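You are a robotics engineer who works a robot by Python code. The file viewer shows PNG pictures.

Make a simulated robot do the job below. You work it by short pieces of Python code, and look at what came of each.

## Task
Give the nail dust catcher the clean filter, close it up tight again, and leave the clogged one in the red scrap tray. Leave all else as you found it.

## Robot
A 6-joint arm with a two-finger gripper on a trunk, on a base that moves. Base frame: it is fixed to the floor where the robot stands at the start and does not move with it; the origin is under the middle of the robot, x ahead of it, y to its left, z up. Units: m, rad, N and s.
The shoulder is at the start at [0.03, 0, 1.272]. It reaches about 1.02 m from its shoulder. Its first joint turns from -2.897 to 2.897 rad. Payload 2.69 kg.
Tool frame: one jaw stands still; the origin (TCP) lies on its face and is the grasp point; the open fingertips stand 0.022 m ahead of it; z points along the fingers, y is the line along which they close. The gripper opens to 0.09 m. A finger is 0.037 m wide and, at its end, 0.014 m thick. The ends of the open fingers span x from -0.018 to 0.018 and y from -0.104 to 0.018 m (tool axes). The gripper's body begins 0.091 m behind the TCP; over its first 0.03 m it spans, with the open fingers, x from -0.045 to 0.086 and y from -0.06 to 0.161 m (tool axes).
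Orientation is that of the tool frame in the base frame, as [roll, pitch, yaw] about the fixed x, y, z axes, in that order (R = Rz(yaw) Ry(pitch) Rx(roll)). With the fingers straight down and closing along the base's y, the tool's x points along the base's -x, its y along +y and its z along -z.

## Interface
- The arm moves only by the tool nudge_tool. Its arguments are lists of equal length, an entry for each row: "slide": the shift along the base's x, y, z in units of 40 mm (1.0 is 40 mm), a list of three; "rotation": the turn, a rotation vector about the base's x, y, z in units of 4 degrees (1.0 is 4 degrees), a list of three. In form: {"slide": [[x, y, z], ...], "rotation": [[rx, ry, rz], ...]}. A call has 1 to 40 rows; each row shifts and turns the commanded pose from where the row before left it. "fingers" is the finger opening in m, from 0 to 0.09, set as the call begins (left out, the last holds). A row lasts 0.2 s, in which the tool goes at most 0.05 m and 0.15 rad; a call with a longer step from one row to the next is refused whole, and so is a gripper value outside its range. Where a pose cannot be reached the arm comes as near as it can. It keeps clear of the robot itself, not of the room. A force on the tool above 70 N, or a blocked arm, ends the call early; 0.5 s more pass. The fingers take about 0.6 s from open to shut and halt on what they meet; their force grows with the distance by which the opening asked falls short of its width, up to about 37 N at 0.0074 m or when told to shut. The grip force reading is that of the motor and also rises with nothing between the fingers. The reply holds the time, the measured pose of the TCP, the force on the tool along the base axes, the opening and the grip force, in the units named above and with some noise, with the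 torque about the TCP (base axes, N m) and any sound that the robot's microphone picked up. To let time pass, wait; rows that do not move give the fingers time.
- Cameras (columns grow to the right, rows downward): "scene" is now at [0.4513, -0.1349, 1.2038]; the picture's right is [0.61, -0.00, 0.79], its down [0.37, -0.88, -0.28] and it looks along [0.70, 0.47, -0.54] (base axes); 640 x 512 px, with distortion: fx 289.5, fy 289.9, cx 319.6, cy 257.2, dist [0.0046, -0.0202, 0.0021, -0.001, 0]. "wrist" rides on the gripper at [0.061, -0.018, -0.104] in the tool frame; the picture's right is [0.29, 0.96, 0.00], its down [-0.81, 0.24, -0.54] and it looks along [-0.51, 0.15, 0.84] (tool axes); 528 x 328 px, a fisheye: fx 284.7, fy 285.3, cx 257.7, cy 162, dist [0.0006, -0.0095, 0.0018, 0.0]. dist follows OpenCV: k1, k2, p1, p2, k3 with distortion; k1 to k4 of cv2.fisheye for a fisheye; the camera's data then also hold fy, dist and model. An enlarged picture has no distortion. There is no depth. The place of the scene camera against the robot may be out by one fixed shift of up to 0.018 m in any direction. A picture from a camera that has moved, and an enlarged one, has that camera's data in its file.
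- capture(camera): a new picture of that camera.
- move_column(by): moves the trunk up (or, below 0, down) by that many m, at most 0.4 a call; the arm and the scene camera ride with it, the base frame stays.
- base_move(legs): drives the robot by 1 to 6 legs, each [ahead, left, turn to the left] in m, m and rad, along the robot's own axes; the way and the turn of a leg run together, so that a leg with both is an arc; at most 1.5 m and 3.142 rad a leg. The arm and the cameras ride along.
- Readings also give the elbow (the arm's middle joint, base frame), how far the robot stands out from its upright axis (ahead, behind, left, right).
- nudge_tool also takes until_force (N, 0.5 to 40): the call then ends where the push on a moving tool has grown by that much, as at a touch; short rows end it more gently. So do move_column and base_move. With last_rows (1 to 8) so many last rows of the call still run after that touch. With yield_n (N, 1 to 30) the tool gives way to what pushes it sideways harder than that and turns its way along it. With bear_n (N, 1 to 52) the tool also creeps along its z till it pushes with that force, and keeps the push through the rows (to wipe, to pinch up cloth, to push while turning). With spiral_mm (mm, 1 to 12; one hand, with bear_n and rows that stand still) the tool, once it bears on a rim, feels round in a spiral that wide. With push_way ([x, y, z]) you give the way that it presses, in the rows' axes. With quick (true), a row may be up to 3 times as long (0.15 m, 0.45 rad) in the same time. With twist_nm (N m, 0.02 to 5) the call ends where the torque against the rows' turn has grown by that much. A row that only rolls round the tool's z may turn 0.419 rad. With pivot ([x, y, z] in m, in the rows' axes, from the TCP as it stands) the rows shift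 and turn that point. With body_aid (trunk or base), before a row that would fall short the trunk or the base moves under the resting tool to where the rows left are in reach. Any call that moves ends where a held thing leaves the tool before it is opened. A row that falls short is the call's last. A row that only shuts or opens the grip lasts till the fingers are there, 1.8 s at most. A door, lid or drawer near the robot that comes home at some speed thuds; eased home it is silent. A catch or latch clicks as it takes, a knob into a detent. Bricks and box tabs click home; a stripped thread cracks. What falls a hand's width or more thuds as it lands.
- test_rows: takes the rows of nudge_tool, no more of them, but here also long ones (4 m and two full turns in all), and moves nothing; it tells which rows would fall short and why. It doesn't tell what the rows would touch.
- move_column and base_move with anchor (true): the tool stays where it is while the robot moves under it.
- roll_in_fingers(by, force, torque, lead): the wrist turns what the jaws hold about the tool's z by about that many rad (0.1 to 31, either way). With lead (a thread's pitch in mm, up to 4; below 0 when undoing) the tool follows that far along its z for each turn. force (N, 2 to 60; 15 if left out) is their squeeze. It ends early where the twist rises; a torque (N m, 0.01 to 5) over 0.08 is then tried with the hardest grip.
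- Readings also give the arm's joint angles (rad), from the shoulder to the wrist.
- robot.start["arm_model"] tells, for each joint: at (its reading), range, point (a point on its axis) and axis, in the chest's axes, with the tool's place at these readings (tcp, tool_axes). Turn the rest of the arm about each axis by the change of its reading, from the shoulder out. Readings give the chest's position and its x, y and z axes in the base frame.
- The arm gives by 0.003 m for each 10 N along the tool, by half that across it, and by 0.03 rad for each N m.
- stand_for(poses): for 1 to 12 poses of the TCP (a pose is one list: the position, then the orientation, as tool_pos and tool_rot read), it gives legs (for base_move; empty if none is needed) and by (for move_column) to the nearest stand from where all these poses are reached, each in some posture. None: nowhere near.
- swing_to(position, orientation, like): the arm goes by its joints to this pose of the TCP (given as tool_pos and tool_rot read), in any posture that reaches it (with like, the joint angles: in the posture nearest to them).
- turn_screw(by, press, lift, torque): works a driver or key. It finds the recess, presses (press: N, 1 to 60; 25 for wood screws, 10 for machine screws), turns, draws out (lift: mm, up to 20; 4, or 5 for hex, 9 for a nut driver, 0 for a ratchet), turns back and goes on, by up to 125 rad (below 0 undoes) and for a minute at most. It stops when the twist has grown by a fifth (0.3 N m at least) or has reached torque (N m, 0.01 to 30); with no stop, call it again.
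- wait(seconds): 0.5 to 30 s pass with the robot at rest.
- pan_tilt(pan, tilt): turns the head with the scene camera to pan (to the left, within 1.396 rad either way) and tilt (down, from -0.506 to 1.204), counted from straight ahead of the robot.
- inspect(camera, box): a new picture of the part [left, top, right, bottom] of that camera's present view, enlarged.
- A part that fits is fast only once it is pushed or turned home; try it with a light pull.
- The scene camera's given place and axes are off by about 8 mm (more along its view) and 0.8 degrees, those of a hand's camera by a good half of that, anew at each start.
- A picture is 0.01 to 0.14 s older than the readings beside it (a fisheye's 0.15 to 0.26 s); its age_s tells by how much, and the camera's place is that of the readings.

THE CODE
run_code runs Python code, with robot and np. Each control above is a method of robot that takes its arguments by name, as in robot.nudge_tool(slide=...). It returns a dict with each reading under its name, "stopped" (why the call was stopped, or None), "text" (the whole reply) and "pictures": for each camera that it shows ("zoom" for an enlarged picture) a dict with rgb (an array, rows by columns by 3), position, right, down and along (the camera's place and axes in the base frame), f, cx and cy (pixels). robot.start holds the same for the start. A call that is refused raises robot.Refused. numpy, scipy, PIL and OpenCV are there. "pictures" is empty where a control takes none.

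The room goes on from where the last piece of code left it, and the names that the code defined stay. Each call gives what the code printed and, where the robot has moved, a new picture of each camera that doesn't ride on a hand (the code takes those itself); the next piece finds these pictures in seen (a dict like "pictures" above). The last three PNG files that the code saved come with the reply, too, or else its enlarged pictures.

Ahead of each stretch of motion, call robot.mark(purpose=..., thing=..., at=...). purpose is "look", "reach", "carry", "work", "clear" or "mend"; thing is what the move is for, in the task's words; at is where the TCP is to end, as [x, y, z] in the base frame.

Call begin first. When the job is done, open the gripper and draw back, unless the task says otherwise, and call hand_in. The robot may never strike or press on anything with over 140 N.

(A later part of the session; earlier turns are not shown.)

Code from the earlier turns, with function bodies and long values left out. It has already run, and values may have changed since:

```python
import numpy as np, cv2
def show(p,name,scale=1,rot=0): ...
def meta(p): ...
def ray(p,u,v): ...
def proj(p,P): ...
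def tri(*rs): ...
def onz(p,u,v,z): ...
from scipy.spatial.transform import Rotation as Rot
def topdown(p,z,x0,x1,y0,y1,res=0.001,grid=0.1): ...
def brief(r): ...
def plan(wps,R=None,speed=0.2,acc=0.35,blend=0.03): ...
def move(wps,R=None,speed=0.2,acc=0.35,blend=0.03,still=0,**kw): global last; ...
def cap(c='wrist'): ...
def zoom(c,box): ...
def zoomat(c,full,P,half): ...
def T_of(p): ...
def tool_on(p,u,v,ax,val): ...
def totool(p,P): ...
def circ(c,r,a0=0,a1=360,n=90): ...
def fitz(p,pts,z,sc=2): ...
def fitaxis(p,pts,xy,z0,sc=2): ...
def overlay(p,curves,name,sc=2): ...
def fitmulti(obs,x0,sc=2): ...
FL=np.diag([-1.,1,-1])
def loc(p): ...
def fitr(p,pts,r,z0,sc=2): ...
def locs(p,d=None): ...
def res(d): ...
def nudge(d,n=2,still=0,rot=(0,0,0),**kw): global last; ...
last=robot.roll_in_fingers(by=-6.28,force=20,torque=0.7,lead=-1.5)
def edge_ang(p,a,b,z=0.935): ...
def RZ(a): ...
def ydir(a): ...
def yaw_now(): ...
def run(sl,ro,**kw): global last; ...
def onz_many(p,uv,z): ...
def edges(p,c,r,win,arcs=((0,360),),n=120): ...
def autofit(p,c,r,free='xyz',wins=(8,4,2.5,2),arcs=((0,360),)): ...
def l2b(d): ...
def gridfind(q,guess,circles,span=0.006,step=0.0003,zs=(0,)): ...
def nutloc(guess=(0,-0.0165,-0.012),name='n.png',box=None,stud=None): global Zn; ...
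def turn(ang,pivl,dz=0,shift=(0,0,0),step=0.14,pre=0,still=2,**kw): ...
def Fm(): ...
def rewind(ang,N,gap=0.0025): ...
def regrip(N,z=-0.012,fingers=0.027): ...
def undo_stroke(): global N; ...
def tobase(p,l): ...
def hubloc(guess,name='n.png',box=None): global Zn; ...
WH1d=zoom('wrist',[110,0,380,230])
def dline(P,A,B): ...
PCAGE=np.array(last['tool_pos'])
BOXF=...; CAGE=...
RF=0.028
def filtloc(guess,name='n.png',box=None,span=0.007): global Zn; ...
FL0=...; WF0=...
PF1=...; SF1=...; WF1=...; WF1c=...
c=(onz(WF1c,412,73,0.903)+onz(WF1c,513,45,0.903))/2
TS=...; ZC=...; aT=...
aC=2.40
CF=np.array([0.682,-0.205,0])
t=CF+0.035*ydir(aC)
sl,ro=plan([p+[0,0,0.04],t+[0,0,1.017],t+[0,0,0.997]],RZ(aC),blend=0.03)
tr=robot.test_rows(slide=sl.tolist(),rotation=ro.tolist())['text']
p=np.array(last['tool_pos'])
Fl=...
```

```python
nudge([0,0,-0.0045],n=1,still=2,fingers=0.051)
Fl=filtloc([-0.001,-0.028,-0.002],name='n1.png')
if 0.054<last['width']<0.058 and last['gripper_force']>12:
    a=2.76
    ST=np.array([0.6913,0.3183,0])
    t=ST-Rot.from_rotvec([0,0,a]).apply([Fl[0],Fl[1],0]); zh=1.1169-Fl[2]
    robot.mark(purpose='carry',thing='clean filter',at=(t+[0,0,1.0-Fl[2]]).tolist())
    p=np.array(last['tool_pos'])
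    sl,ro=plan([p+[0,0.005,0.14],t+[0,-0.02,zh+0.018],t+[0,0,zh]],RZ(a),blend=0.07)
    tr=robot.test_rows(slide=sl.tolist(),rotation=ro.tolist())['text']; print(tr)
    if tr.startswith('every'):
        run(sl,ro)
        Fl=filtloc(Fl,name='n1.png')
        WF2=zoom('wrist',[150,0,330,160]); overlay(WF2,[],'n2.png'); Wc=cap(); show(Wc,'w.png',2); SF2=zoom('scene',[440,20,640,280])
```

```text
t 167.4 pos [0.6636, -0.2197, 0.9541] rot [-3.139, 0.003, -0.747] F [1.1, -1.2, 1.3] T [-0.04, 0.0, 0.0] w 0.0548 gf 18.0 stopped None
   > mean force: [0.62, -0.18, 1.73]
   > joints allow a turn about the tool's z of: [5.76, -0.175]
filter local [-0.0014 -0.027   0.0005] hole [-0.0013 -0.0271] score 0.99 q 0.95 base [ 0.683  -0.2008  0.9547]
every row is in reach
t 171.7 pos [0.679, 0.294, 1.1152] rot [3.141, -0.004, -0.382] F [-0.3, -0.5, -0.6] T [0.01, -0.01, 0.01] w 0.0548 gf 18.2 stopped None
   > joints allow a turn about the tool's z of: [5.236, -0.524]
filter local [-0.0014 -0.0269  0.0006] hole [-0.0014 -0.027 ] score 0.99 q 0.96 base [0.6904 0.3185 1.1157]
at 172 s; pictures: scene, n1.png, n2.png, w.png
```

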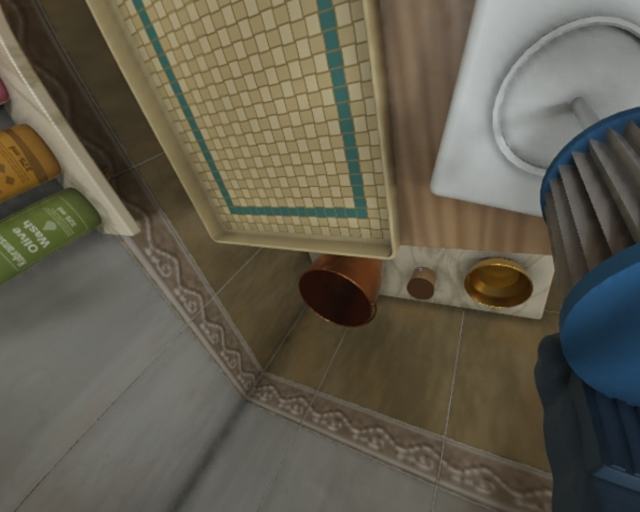

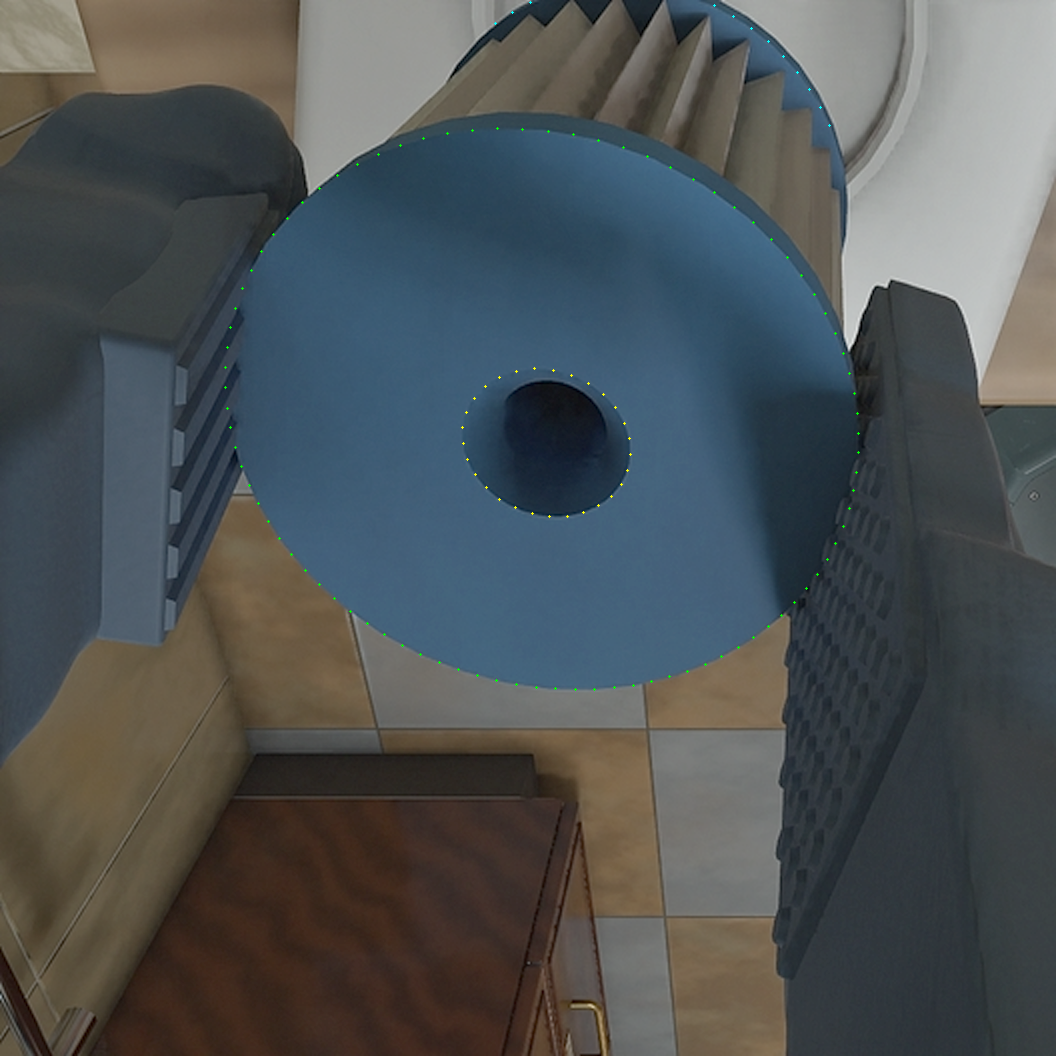

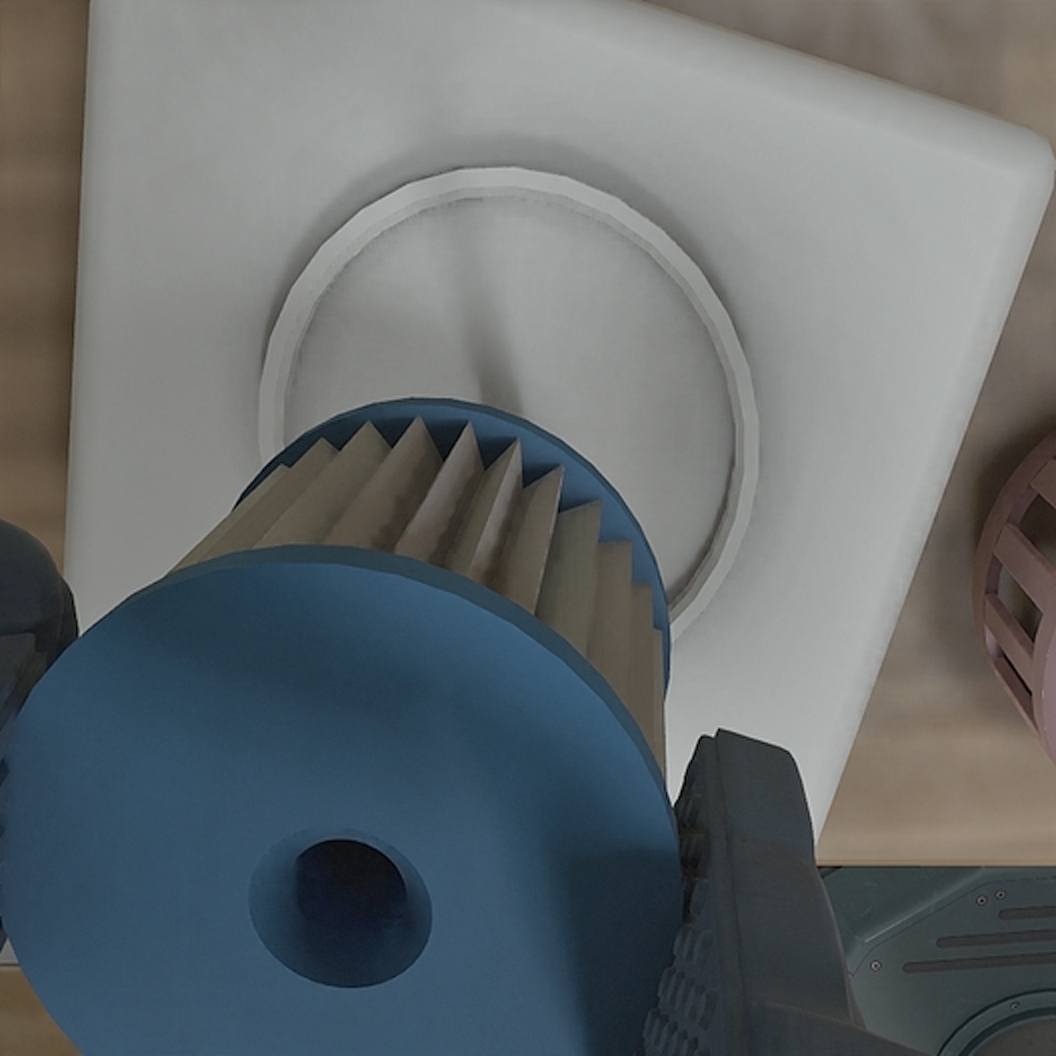

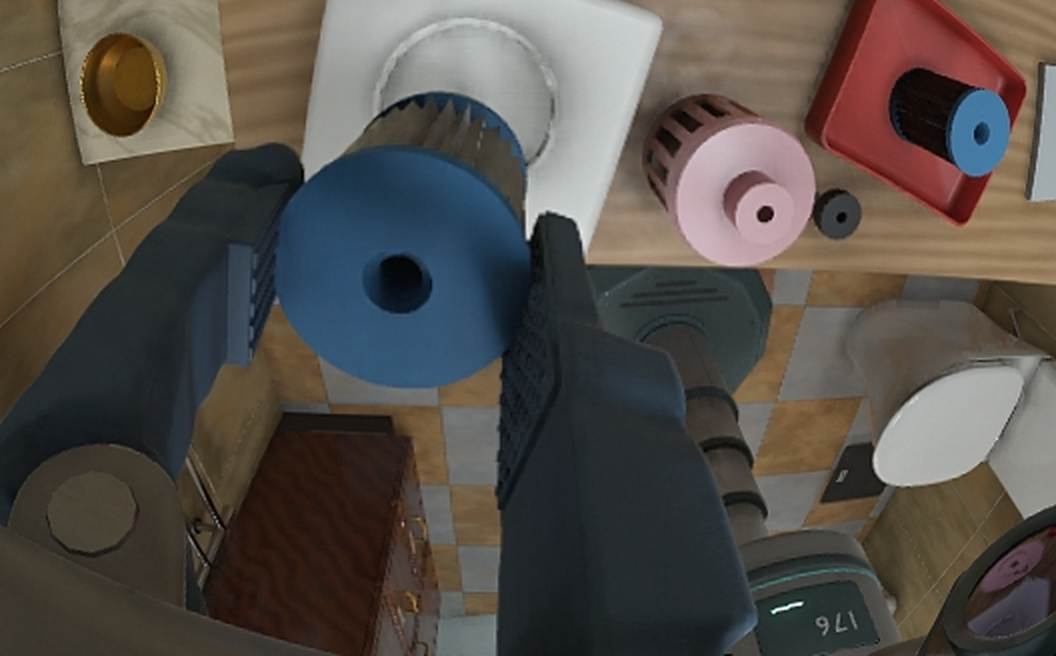

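```python
RR=0.0465
def ringloc(Z,guess,arcs=((70,260),),free='xy'):
    q=loc(Z); c,sc=gridfind(q,guess,[(RR,0,a0,a1) for a0,a1 in arcs]+[(RR-0.003,0,a0,a1) for a0,a1 in arcs],span=0.006)
    x,ql=autofit(q,c,RR,free,wins=(2,1.5),arcs=arcs); return x[:3],sc,ql
r1=ringloc(WF1,[-0.001,-0.028,0.936-PF1[2]]); r2=ringloc(WF2,[-0.001,-0.028,0.936-last['tool_pos'][2]]); r0=ringloc(WF0,[-0.001,-0.028,-0.0605])
print(r0,r1,r2)
d=(r2[0]-Fl)-(r1[0]-FL0); d[2]=0; print('corr',d)
if np.abs(d).max()<0.003:
    sl=np.array([[0,0,-0.003]]*8); sl[:2]+=l2b(d*0.7)/2
    run(sl/0.04,np.zeros_like(sl),until_force=4)
    if last['stopped'] is None:
        n=19; sl=np.array([[0,0,-0.005]]*16+[[0,0,-0.0025]]*8)
        run(sl/0.04,np.zeros_like(sl),until_force=5)
    Fl=filtloc(Fl,name='n1.png'); WF3=zoom('wrist',[90,0,330,240]); overlay(WF3,[],'n2.png')
```

```text
(array([-0.0021, -0.0263, -0.0605]), np.float64(0.9420580395376743), 0.8888888888888888) (array([-0.0015, -0.026 , -0.1797]), np.float64(0.9105142082095526), 0.6666666666666666) (array([-0.0023, -0.0269, -0.1792]), np.float64(0.9140032427092282), 0.6666666666666666)
corr [-0.0008 -0.0016  0.    ]
t 173.3 pos [0.6804, 0.2948, 1.1054] rot [3.138, -0.006, -0.383] F [-0.5, -0.7, 0.2] T [-0.06, 0.0, 0.07] w 0.0548 gf 17.6 stopped stopped in row 5: the force on the tool changed by as much as was asked; the commanded pose now lies on the row's line, as far along as the tool got
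   > joints allow a turn about the tool's z of: [5.236, -0.524]
   > stopped in row 5: the force on the tool changed by as much as was asked; the commanded pose now lies on the row's line, as far along as the tool got
filter local [-0.0014 -0.0269  0.0005] hole [-0.0014 -0.027 ] score 0.99 q 0.98 base [0.6918 0.3193 1.1059]
at 173 s; pictures: scene, n1.png, n2.png
```

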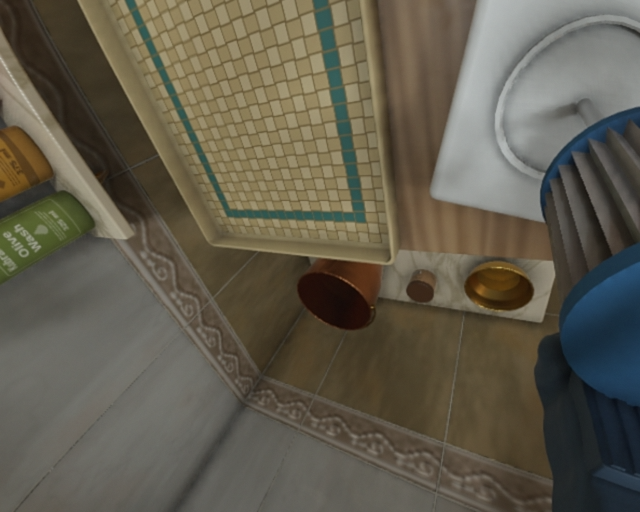

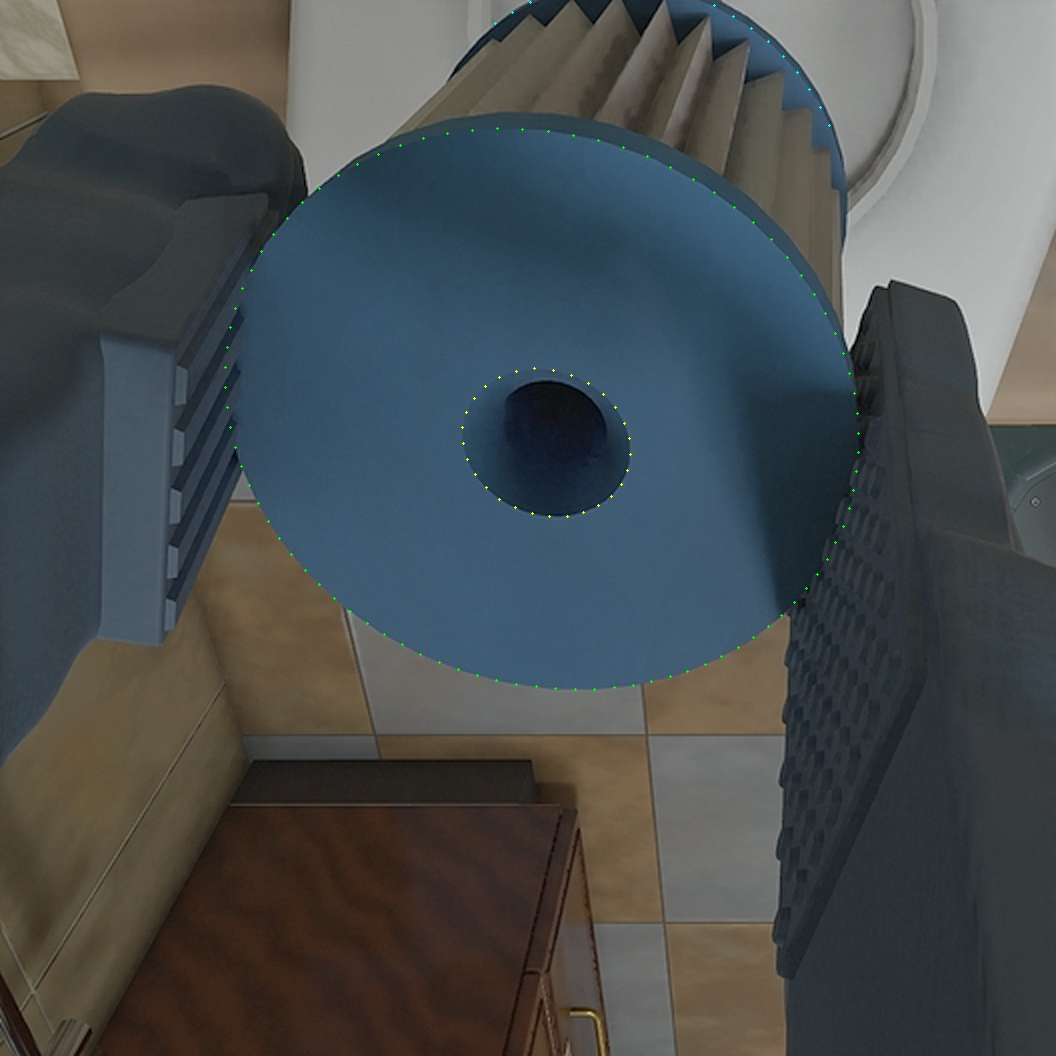

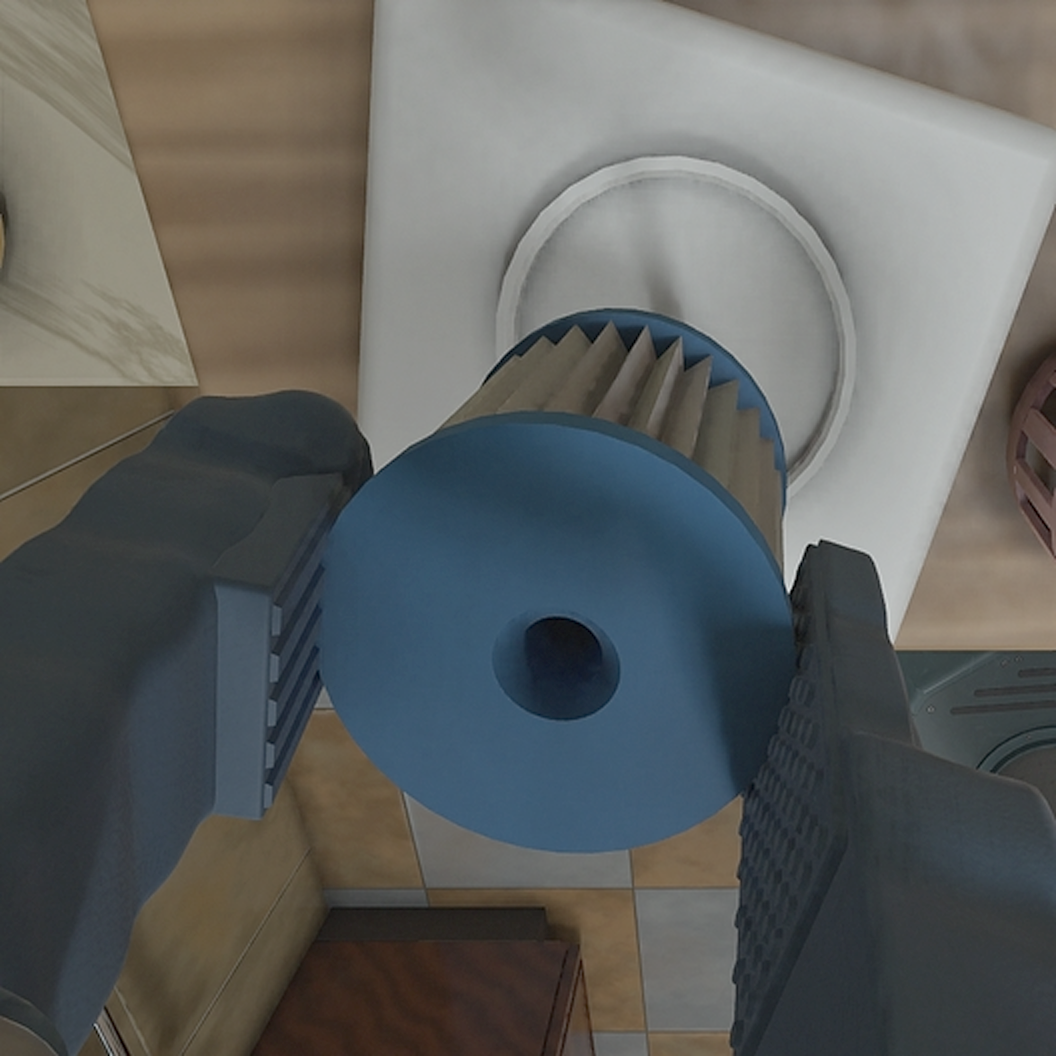

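```python
WF3=zoom('wrist',[150,0,330,160]); SF3=zoom('scene',[440,20,640,280]); SF3z=zoom('scene',[535,70,640,155])
HF=0.067
out={}
for nm,Wz,Sz,F in (('old',WF1,SF1,FL0),('new0',WF2,SF2,Fl),('new1',WF3,SF3,Fl)):
    q=loc(Wz); qs=locs(Sz)
    b,qb=autofit(q,F+[0,0,-HF],RF,'xy',wins=(4,2,1.5),arcs=((100,235),))
    bs,qbs=autofit(qs,F+[0,0,-HF],RF,'xy',wins=(6,3,1.5),arcs=((95,200),))
    zr=0.936-Wz['tp'][2]
    r,sc,ql=ringloc(Wz,[-0.001,-0.027,zr],arcs=((50,250),))
    rf=autofit(q,r,RR,'xyz',wins=(1.5,1.5),arcs=((50,250),))
    cs,ss=gridfind(qs,r,[(RR,0,60,270),(RR-0.003,0,60,270)],span=0.005)
    R,t=T_of(Wz); up=FL@R.T@np.array([0,0,1.])
    print(nm,'top',F,'bottom',b[:2],'%.2f'%qb,'scene',bs[:2],'%.2f'%qbs,'ring',r,'free',rf[0][:3],'scene ring',cs[:2],'up',up[:2])
    out[nm]=(b,r)
    if nm=='new1':
        overlay(q,[circ(b[:3],RF),circ(r,RR),circ(F,RF)],'n1.png'); overlay(qs,[circ(bs[:3],RF),circ(cs,RR)],'n2.png')
        ln=np.array([r+[0,0,z] for z in np.linspace(-0.005,0.1,40)]); overlay(locs(SF3z),[ln],'n3.png')
```

```text
old top [-0.0014 -0.0276  0.0012] bottom [-0.0016 -0.0271] 0.91 scene [-0.0008 -0.0275] 0.86 ring [-0.0015 -0.026  -0.1797] free [-0.0016 -0.026  -0.1772] scene ring [ 0.0034 -0.031 ] up [-0.002  -0.0006]
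new0 top [-0.0014 -0.0269  0.0005] bottom [-0.0019 -0.0268] 0.89 scene [-0.0013 -0.0272] 0.86 ring [-0.0023 -0.0269 -0.1792] free [-0.0023 -0.0269 -0.1768] scene ring [ 0.0026 -0.0319] up [-0.004   0.0006]
new1 top [-0.0014 -0.0269  0.0005] bottom [-0.0019 -0.0268] 0.89 scene [-0.0012 -0.0268] 0.94 ring [-0.0012 -0.0251 -0.1694] free [-0.0013 -0.0253 -0.1667] scene ring [ 0.0037 -0.0301] up [-0.006   0.0036]
at 173 s; pictures: n1.png, n2.png, n3.png
```

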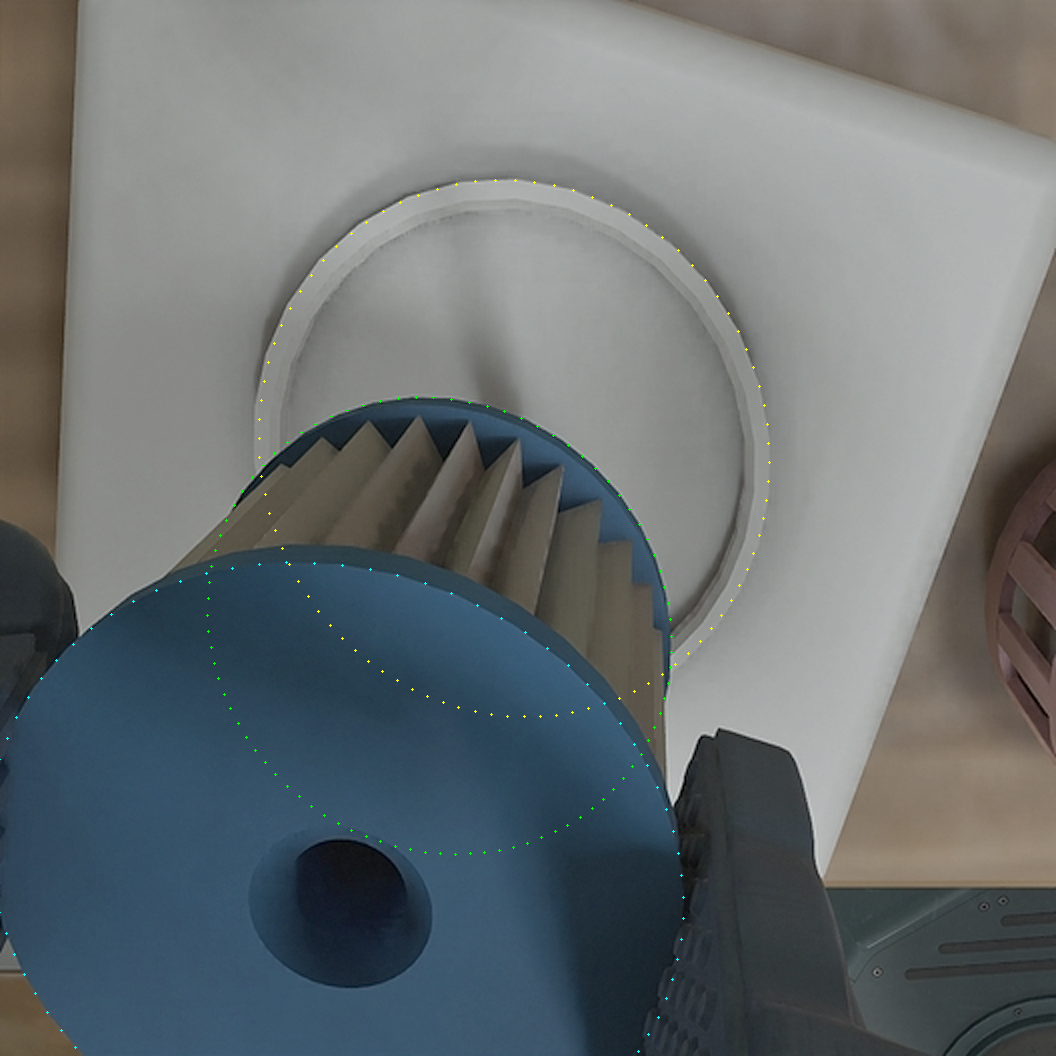

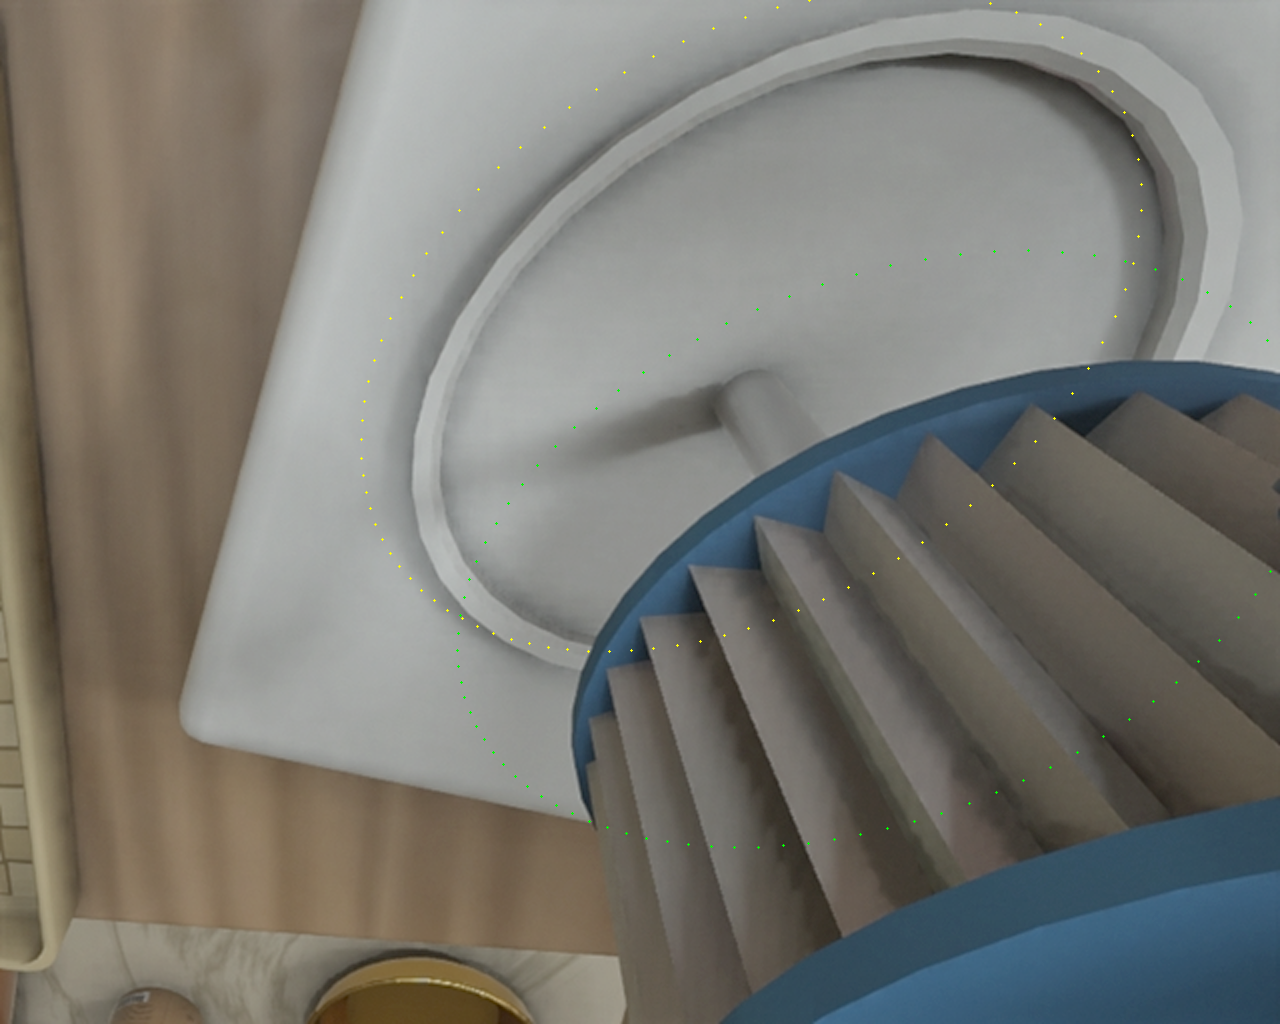

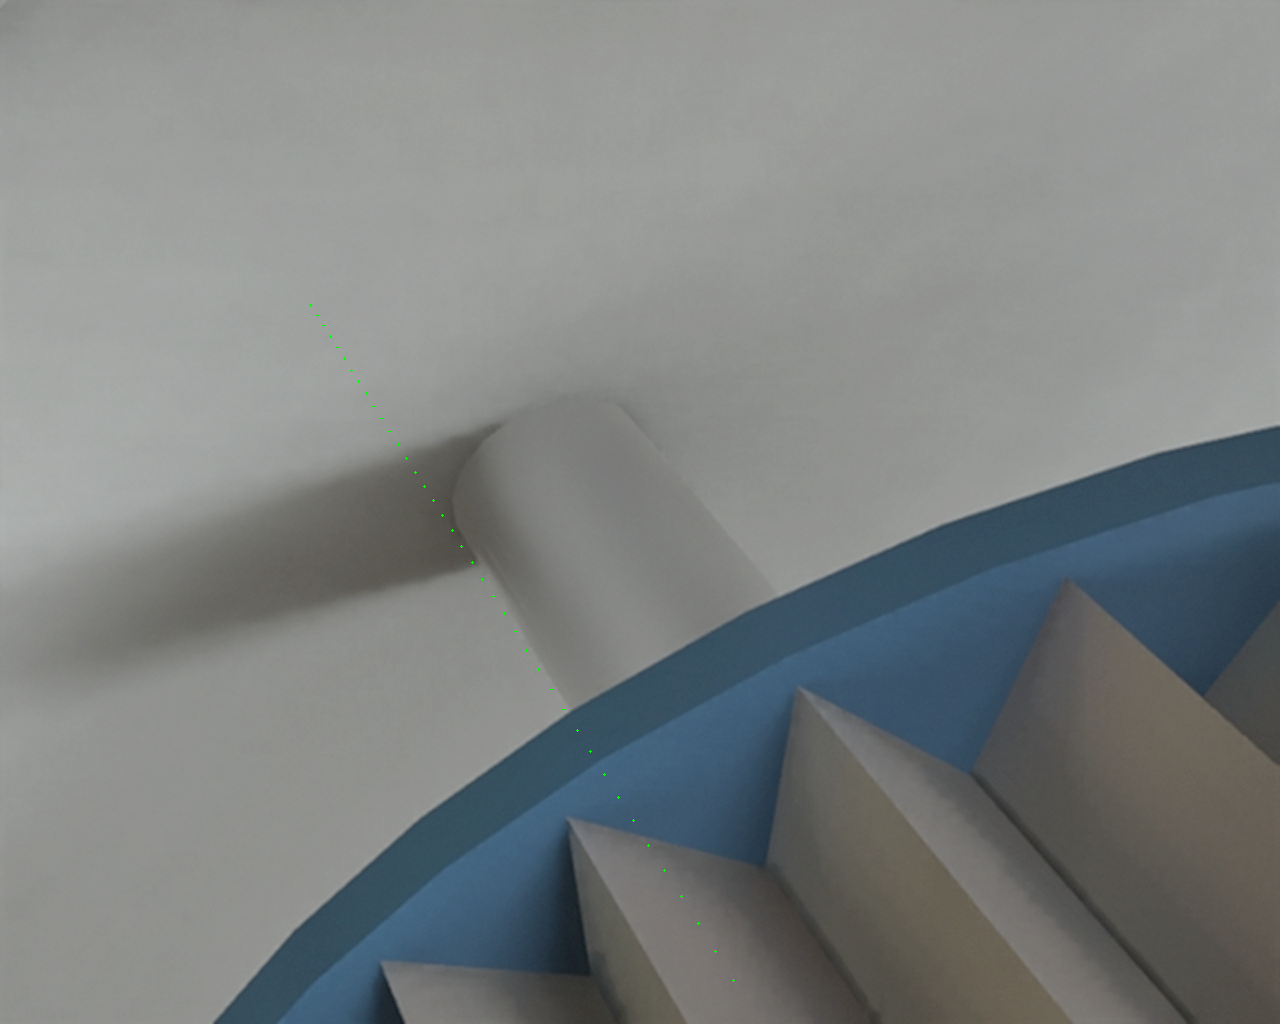

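```python
sl=np.array([l2b([0.0004,0.0016,0.0003]),[0,0,0]]+[[0,0,-0.002]]*8)
run(sl/0.04,np.zeros_like(sl),until_force=7)
if last['stopped'] is None:
    print('entered')
    sl=np.array([[0,0,-0.005]]*16+[[0,0,-0.0025]]*8); sl[0,:2]+=Fm()[:2]*0.0003
    run(sl/0.04,np.zeros_like(sl),until_force=6)
Fl=filtloc(Fl,name='n1.png'); WF4=zoom('wrist',[90,0,330,240]); r=ringloc(WF4,[-0.001,-0.027,0.938-last['tool_pos'][2]],arcs=((70,250),)); print(r); overlay(loc(WF4),[circ(r[0],RR)],'n2.png')
```

```text
t 176.5 pos [0.6803, 0.2931, 1.09] rot [-3.139, -0.003, -0.382] F [0.3, 1.9, -1.0] T [0.11, 0.01, 0.04] w 0.0548 gf 17.9 stopped None
   > joints allow a turn about the tool's z of: [5.236, -0.524]
entered
t 181.5 pos [0.6785, 0.2928, 1.0004] rot [-3.141, -0.005, -0.384] F [0.9, 0.8, 0.5] T [-0.02, 0.02, -0.05] w 0.0548 gf 17.9 stopped stopped in row 23: the force on the tool changed by as much as was asked; the commanded pose now lies on the row's line, as far along as the tool got
   > joints allow a turn about the tool's z of: [5.236, -0.524]
   > stopped in row 23: the force on the tool changed by as much as was asked; the commanded pose now lies on the row's line, as far along as the tool got
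filter local [-0.0015 -0.027   0.0006] hole [-0.0014 -0.027 ] score 0.99 q 0.93 base [0.6899 0.3172 1.001 ]
(array([-0.0025, -0.0272, -0.0624]), np.float64(0.9276464832718729), 0.8666666666666667)
at 182 s; pictures: scene, n1.png, n2.png
```

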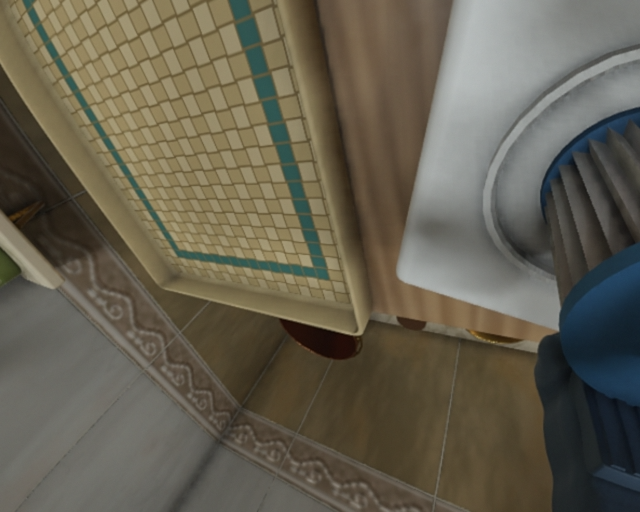

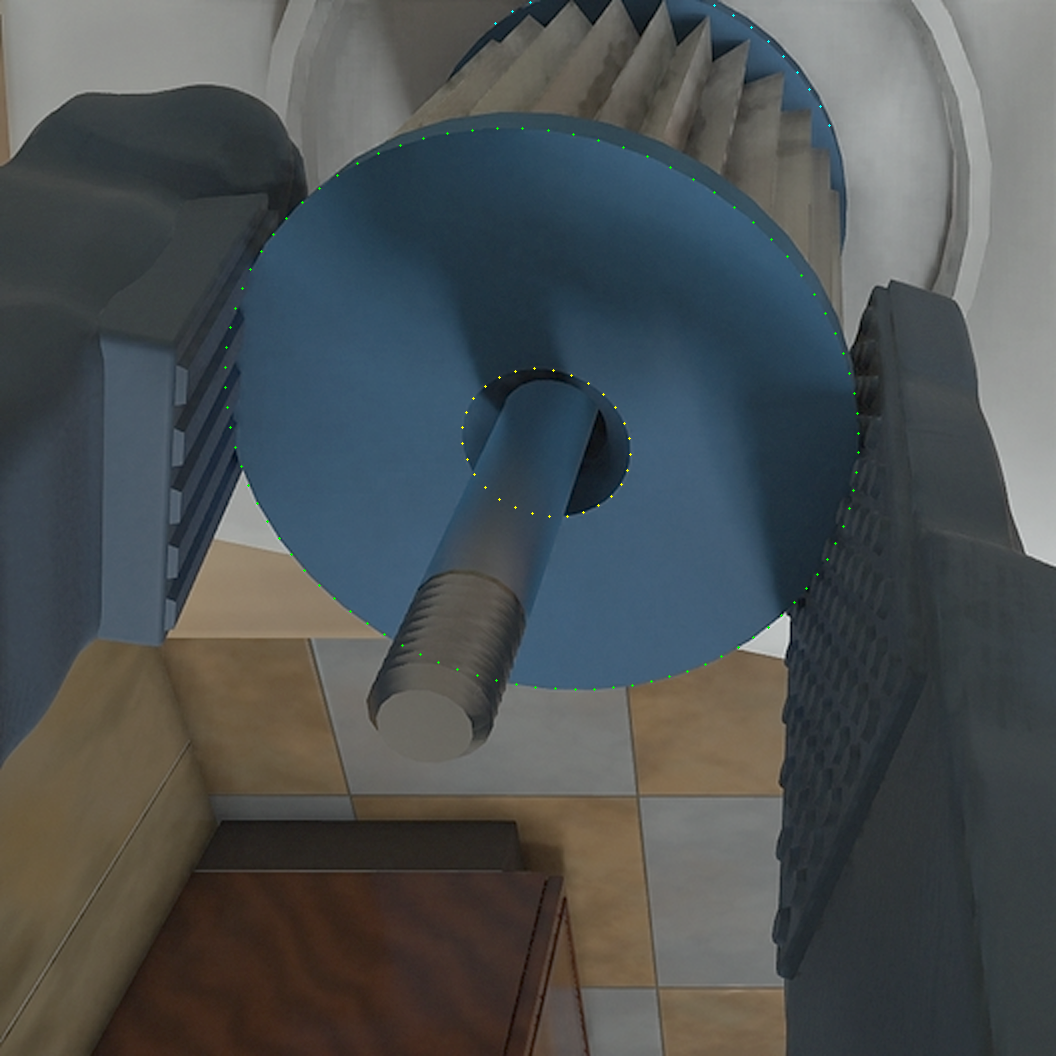

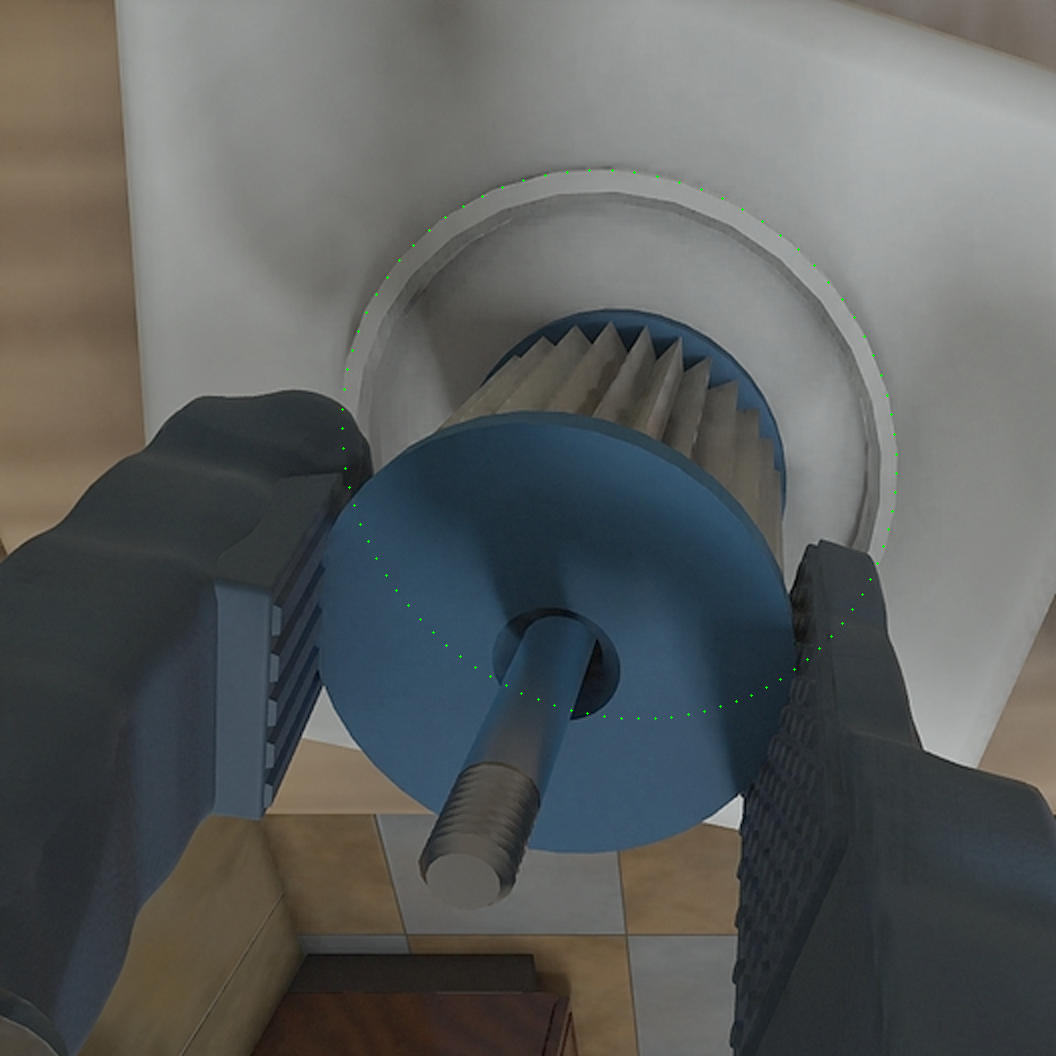

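```python
p=np.array(last['tool_pos'])
robot.mark(purpose='clear',thing='clean filter',at=(p+[0,0,0.04]).tolist())
sl=np.array([[0,0,0],0.004*ydir(a)+[0,0,0.001],[0,0,0.010],[0,0,0.016],[0,0,0.016]])
run(sl/0.04,np.zeros_like(sl),fingers=0.07)
Fs=filtloc([-0.001,-0.03,-0.041],name='n0.png',box=BOXF); WS=Zn
t=np.array([CAGE[0],CAGE[1],0])+0.021*ydir(a)
robot.mark(purpose='reach',thing='cage cover of the nail dust catcher',at=PCAGE.tolist())
p=np.array(last['tool_pos'])
move([[p[0],p[1],1.095],t+[0,0,1.095],t+[0,0,1.015]],R=RZ(a),blend=0.035,fingers=0.046)
H=hubloc([0,-0.021,-0.04],name='n1.png',box=[160,45,295,180])
zt=-0.0095
if np.abs(H-[0,-0.021,-0.04]).max()<0.0055:
    p=np.array(last['tool_pos'])
    move([p+l2b([H[0]+0.0005,H[1]+0.0195,H[2]-zt+0.010]),p+l2b([H[0]+0.0005,H[1]+0.0162,H[2]-zt])],speed=0.06,blend=0.01)
    H=hubloc([0,-0.017,zt],name='n2.png')
```

```text
t 183.2 pos [0.6795, 0.2877, 1.0422] rot [3.14, -0.004, -0.385] F [0.1, 0.0, -0.1] T [-0.01, -0.01, -0.03] w 0.0697 gf 0.0 stopped None
   > joints allow a turn about the tool's z of: [5.236, -0.524]
filter local [ 0.     -0.0314 -0.0417] hole [ 0.     -0.0315] score 1.00 q 0.96 base [0.6914 0.3167 1.0004]
t 185.7 pos [0.6297, 0.1593, 1.0154] rot [3.14, 0.004, -0.379] F [-0.2, -0.9, -0.3] T [0.02, 0.01, 0.02] w 0.0457 gf 0.1 stopped None
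   > joints allow a turn about the tool's z of: [5.411, -0.524]
hub local [-0.0053 -0.0189 -0.0432] score 0.93 q 0.99 base [0.6415 0.1749 0.9721]
t 186.9 pos [0.6353, 0.1597, 0.983] rot [3.14, 0.004, -0.379] F [0.1, 0.8, -0.9] T [-0.01, -0.01, -0.02] w 0.0457 gf 0.1 stopped None
   > joints allow a turn about the tool's z of: [5.411, -0.349]
hub local [ 0.0012 -0.0177 -0.0091] score 0.75 q 0.97 base [0.6407 0.1766 0.9739]
at 187 s; pictures: scene, n0.png, n1.png, n2.png
```

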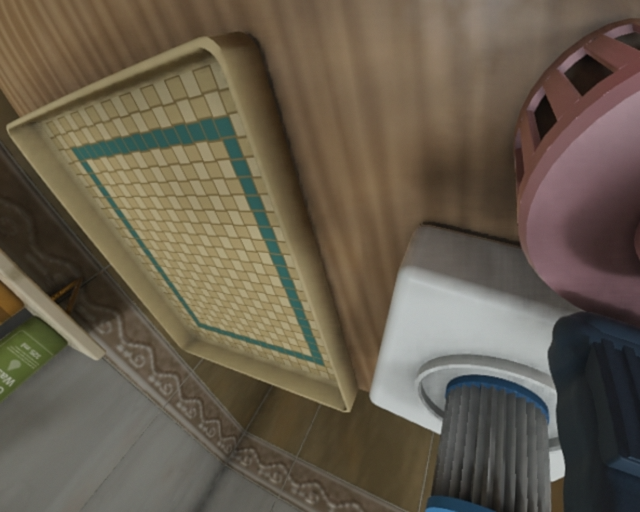

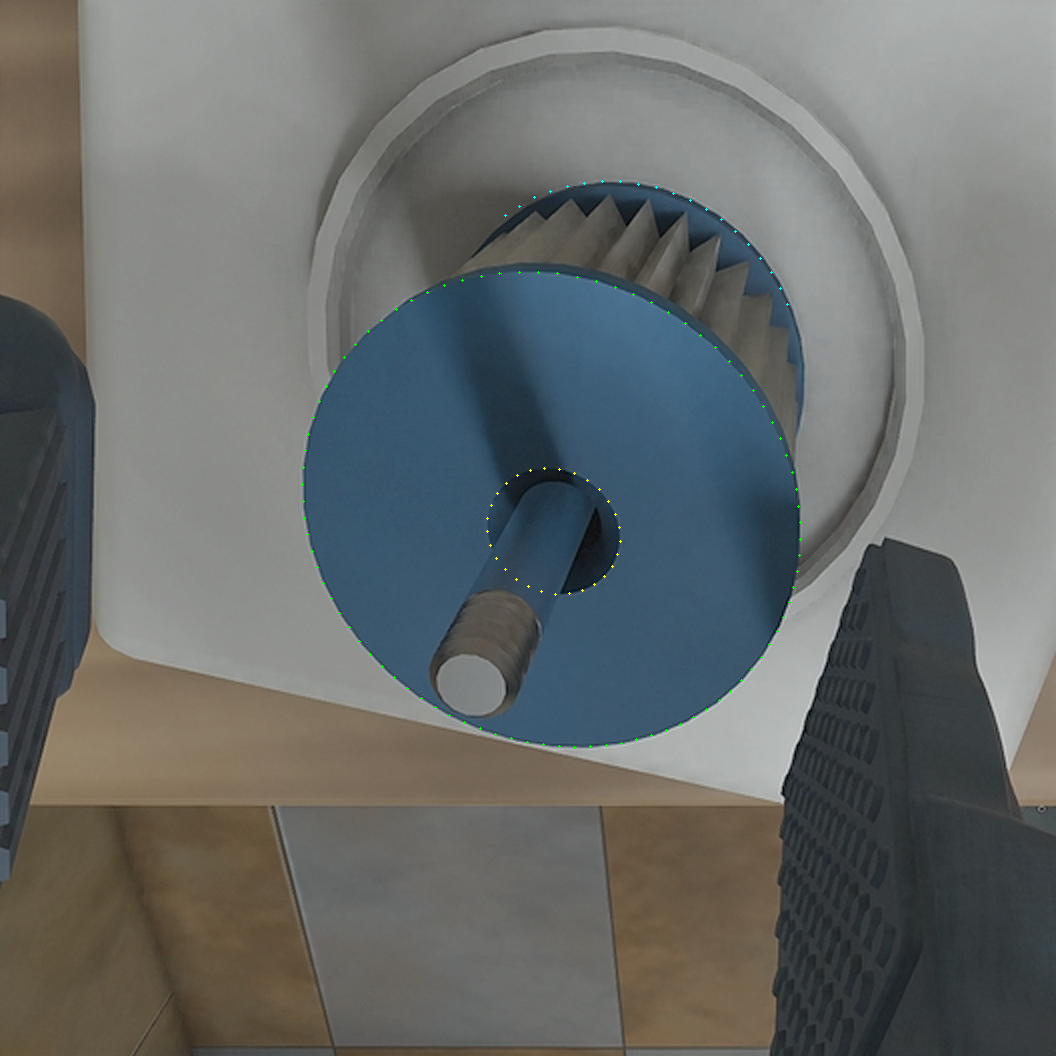

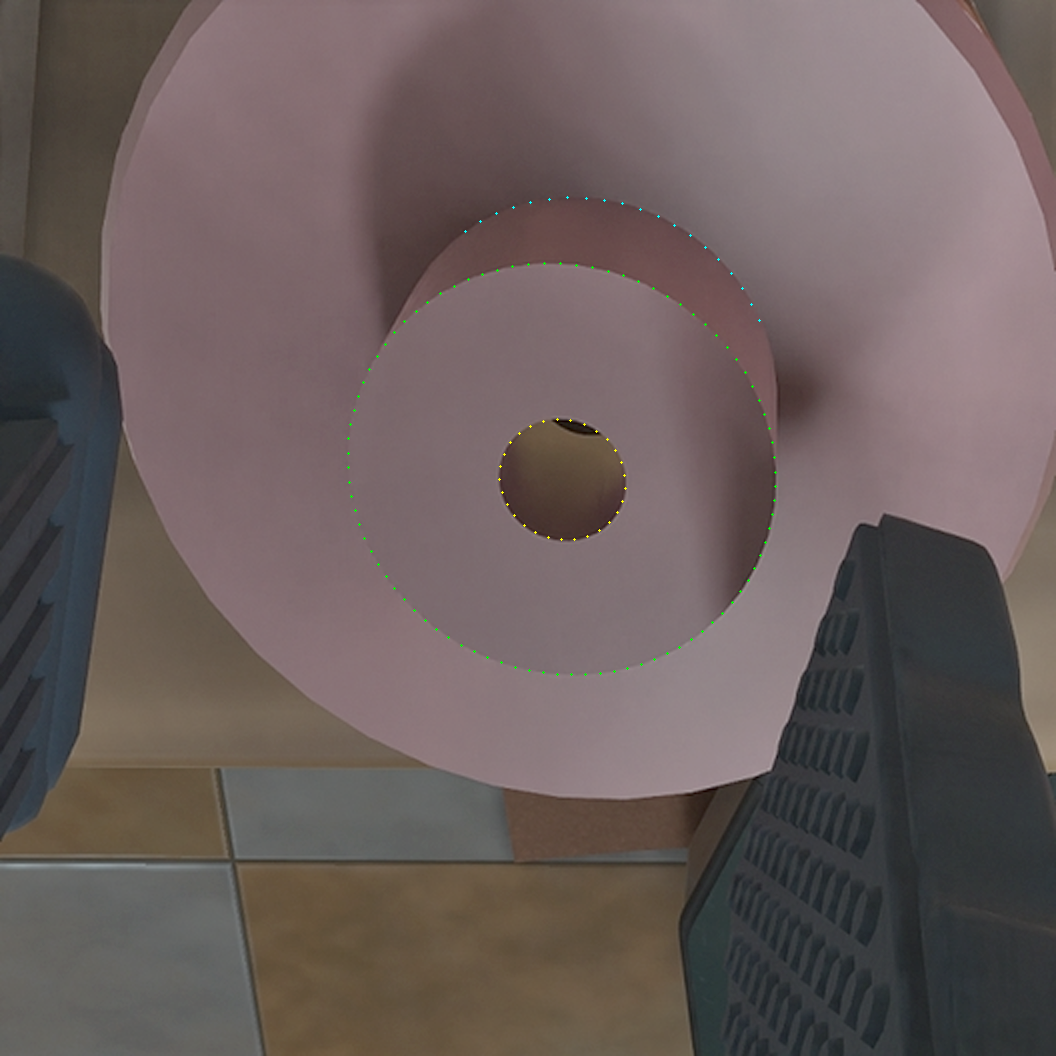

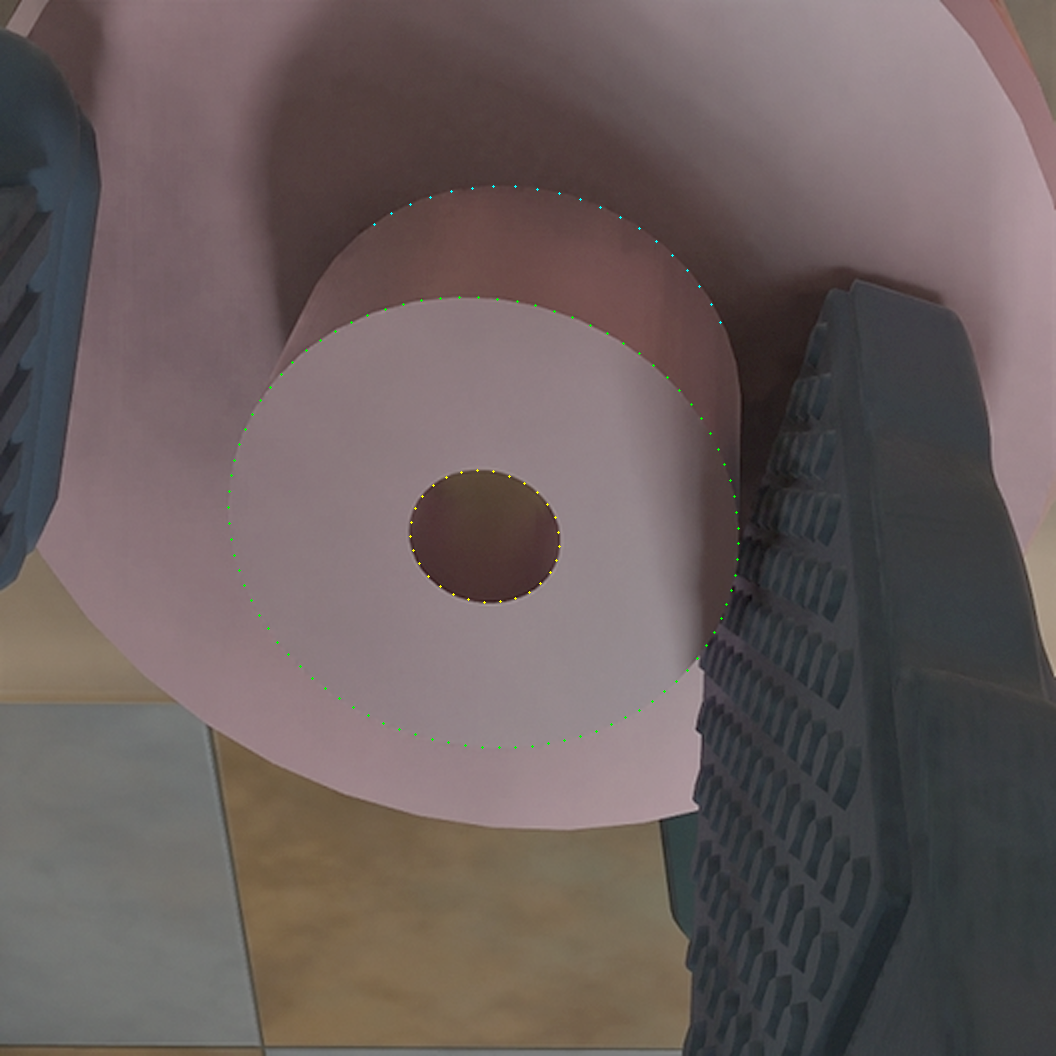

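```python
nudge(l2b([0.0008,H[1]+0.0152,0]),n=1,still=2,fingers=0.025)
H=hubloc([0,-0.0157,-0.009],name='n0.png')
if 0.029<last['width']<0.033:
    ST=np.array([0.6908,0.3178,0])
    t=ST-Rot.from_rotvec([0,0,a]).apply([H[0],H[1],0])
    robot.mark(purpose='carry',thing='cage cover of the nail dust catcher',at=(t+[0,0,1.039]).tolist())
    p=np.array(last['tool_pos'])
    sl,ro=plan([[p[0],p[1],1.178],t+[0,0,1.178],t+[0,0,1.086]],RZ(a),speed=0.14,acc=0.25,blend=0.028)
    tr=robot.test_rows(slide=sl.tolist(),rotation=ro.tolist())['text']; print(tr)
    if tr.startswith('every'):
        run(sl,ro)
        H=hubloc(H,name='n0.png')
        WH2d=zoom('wrist',[110,0,380,230]); overlay(WH2d,[],'n1.png'); overlay(WH1d,[],'n2.png')
        WH2z=zoom('wrist',[195,0,315,90]); overlay(WH2z,[],'n3.png')
```

```text
t 187.7 pos [0.6355, 0.1607, 0.983] rot [3.136, 0.007, -0.379] F [0.1, 0.2, 0.8] T [-0.02, 0.0, 0.0] w 0.031 gf 28.6 stopped None
   > mean force: [-0.21, -0.11, 0.07]
   > joints allow a turn about the tool's z of: [5.411, -0.524]
hub local [ 0.0007 -0.0157 -0.008 ] score 0.75 q 1.00 base [0.6406 0.1755 0.9749]
every row is in reach
t 191.6 pos [0.6872, 0.3038, 1.0841] rot [3.14, 0.0, -0.379] F [-0.2, 0.3, -0.9] T [-0.04, 0.02, 0.0] w 0.031 gf 29.2 stopped None
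   > joints allow a turn about the tool's z of: [5.236, -0.524]
hub local [ 0.0007 -0.0156 -0.0081] score 0.97 q 0.98 base [0.6923 0.3186 1.076 ]
at 192 s; pictures: scene, n1.png, n2.png, n3.png
```

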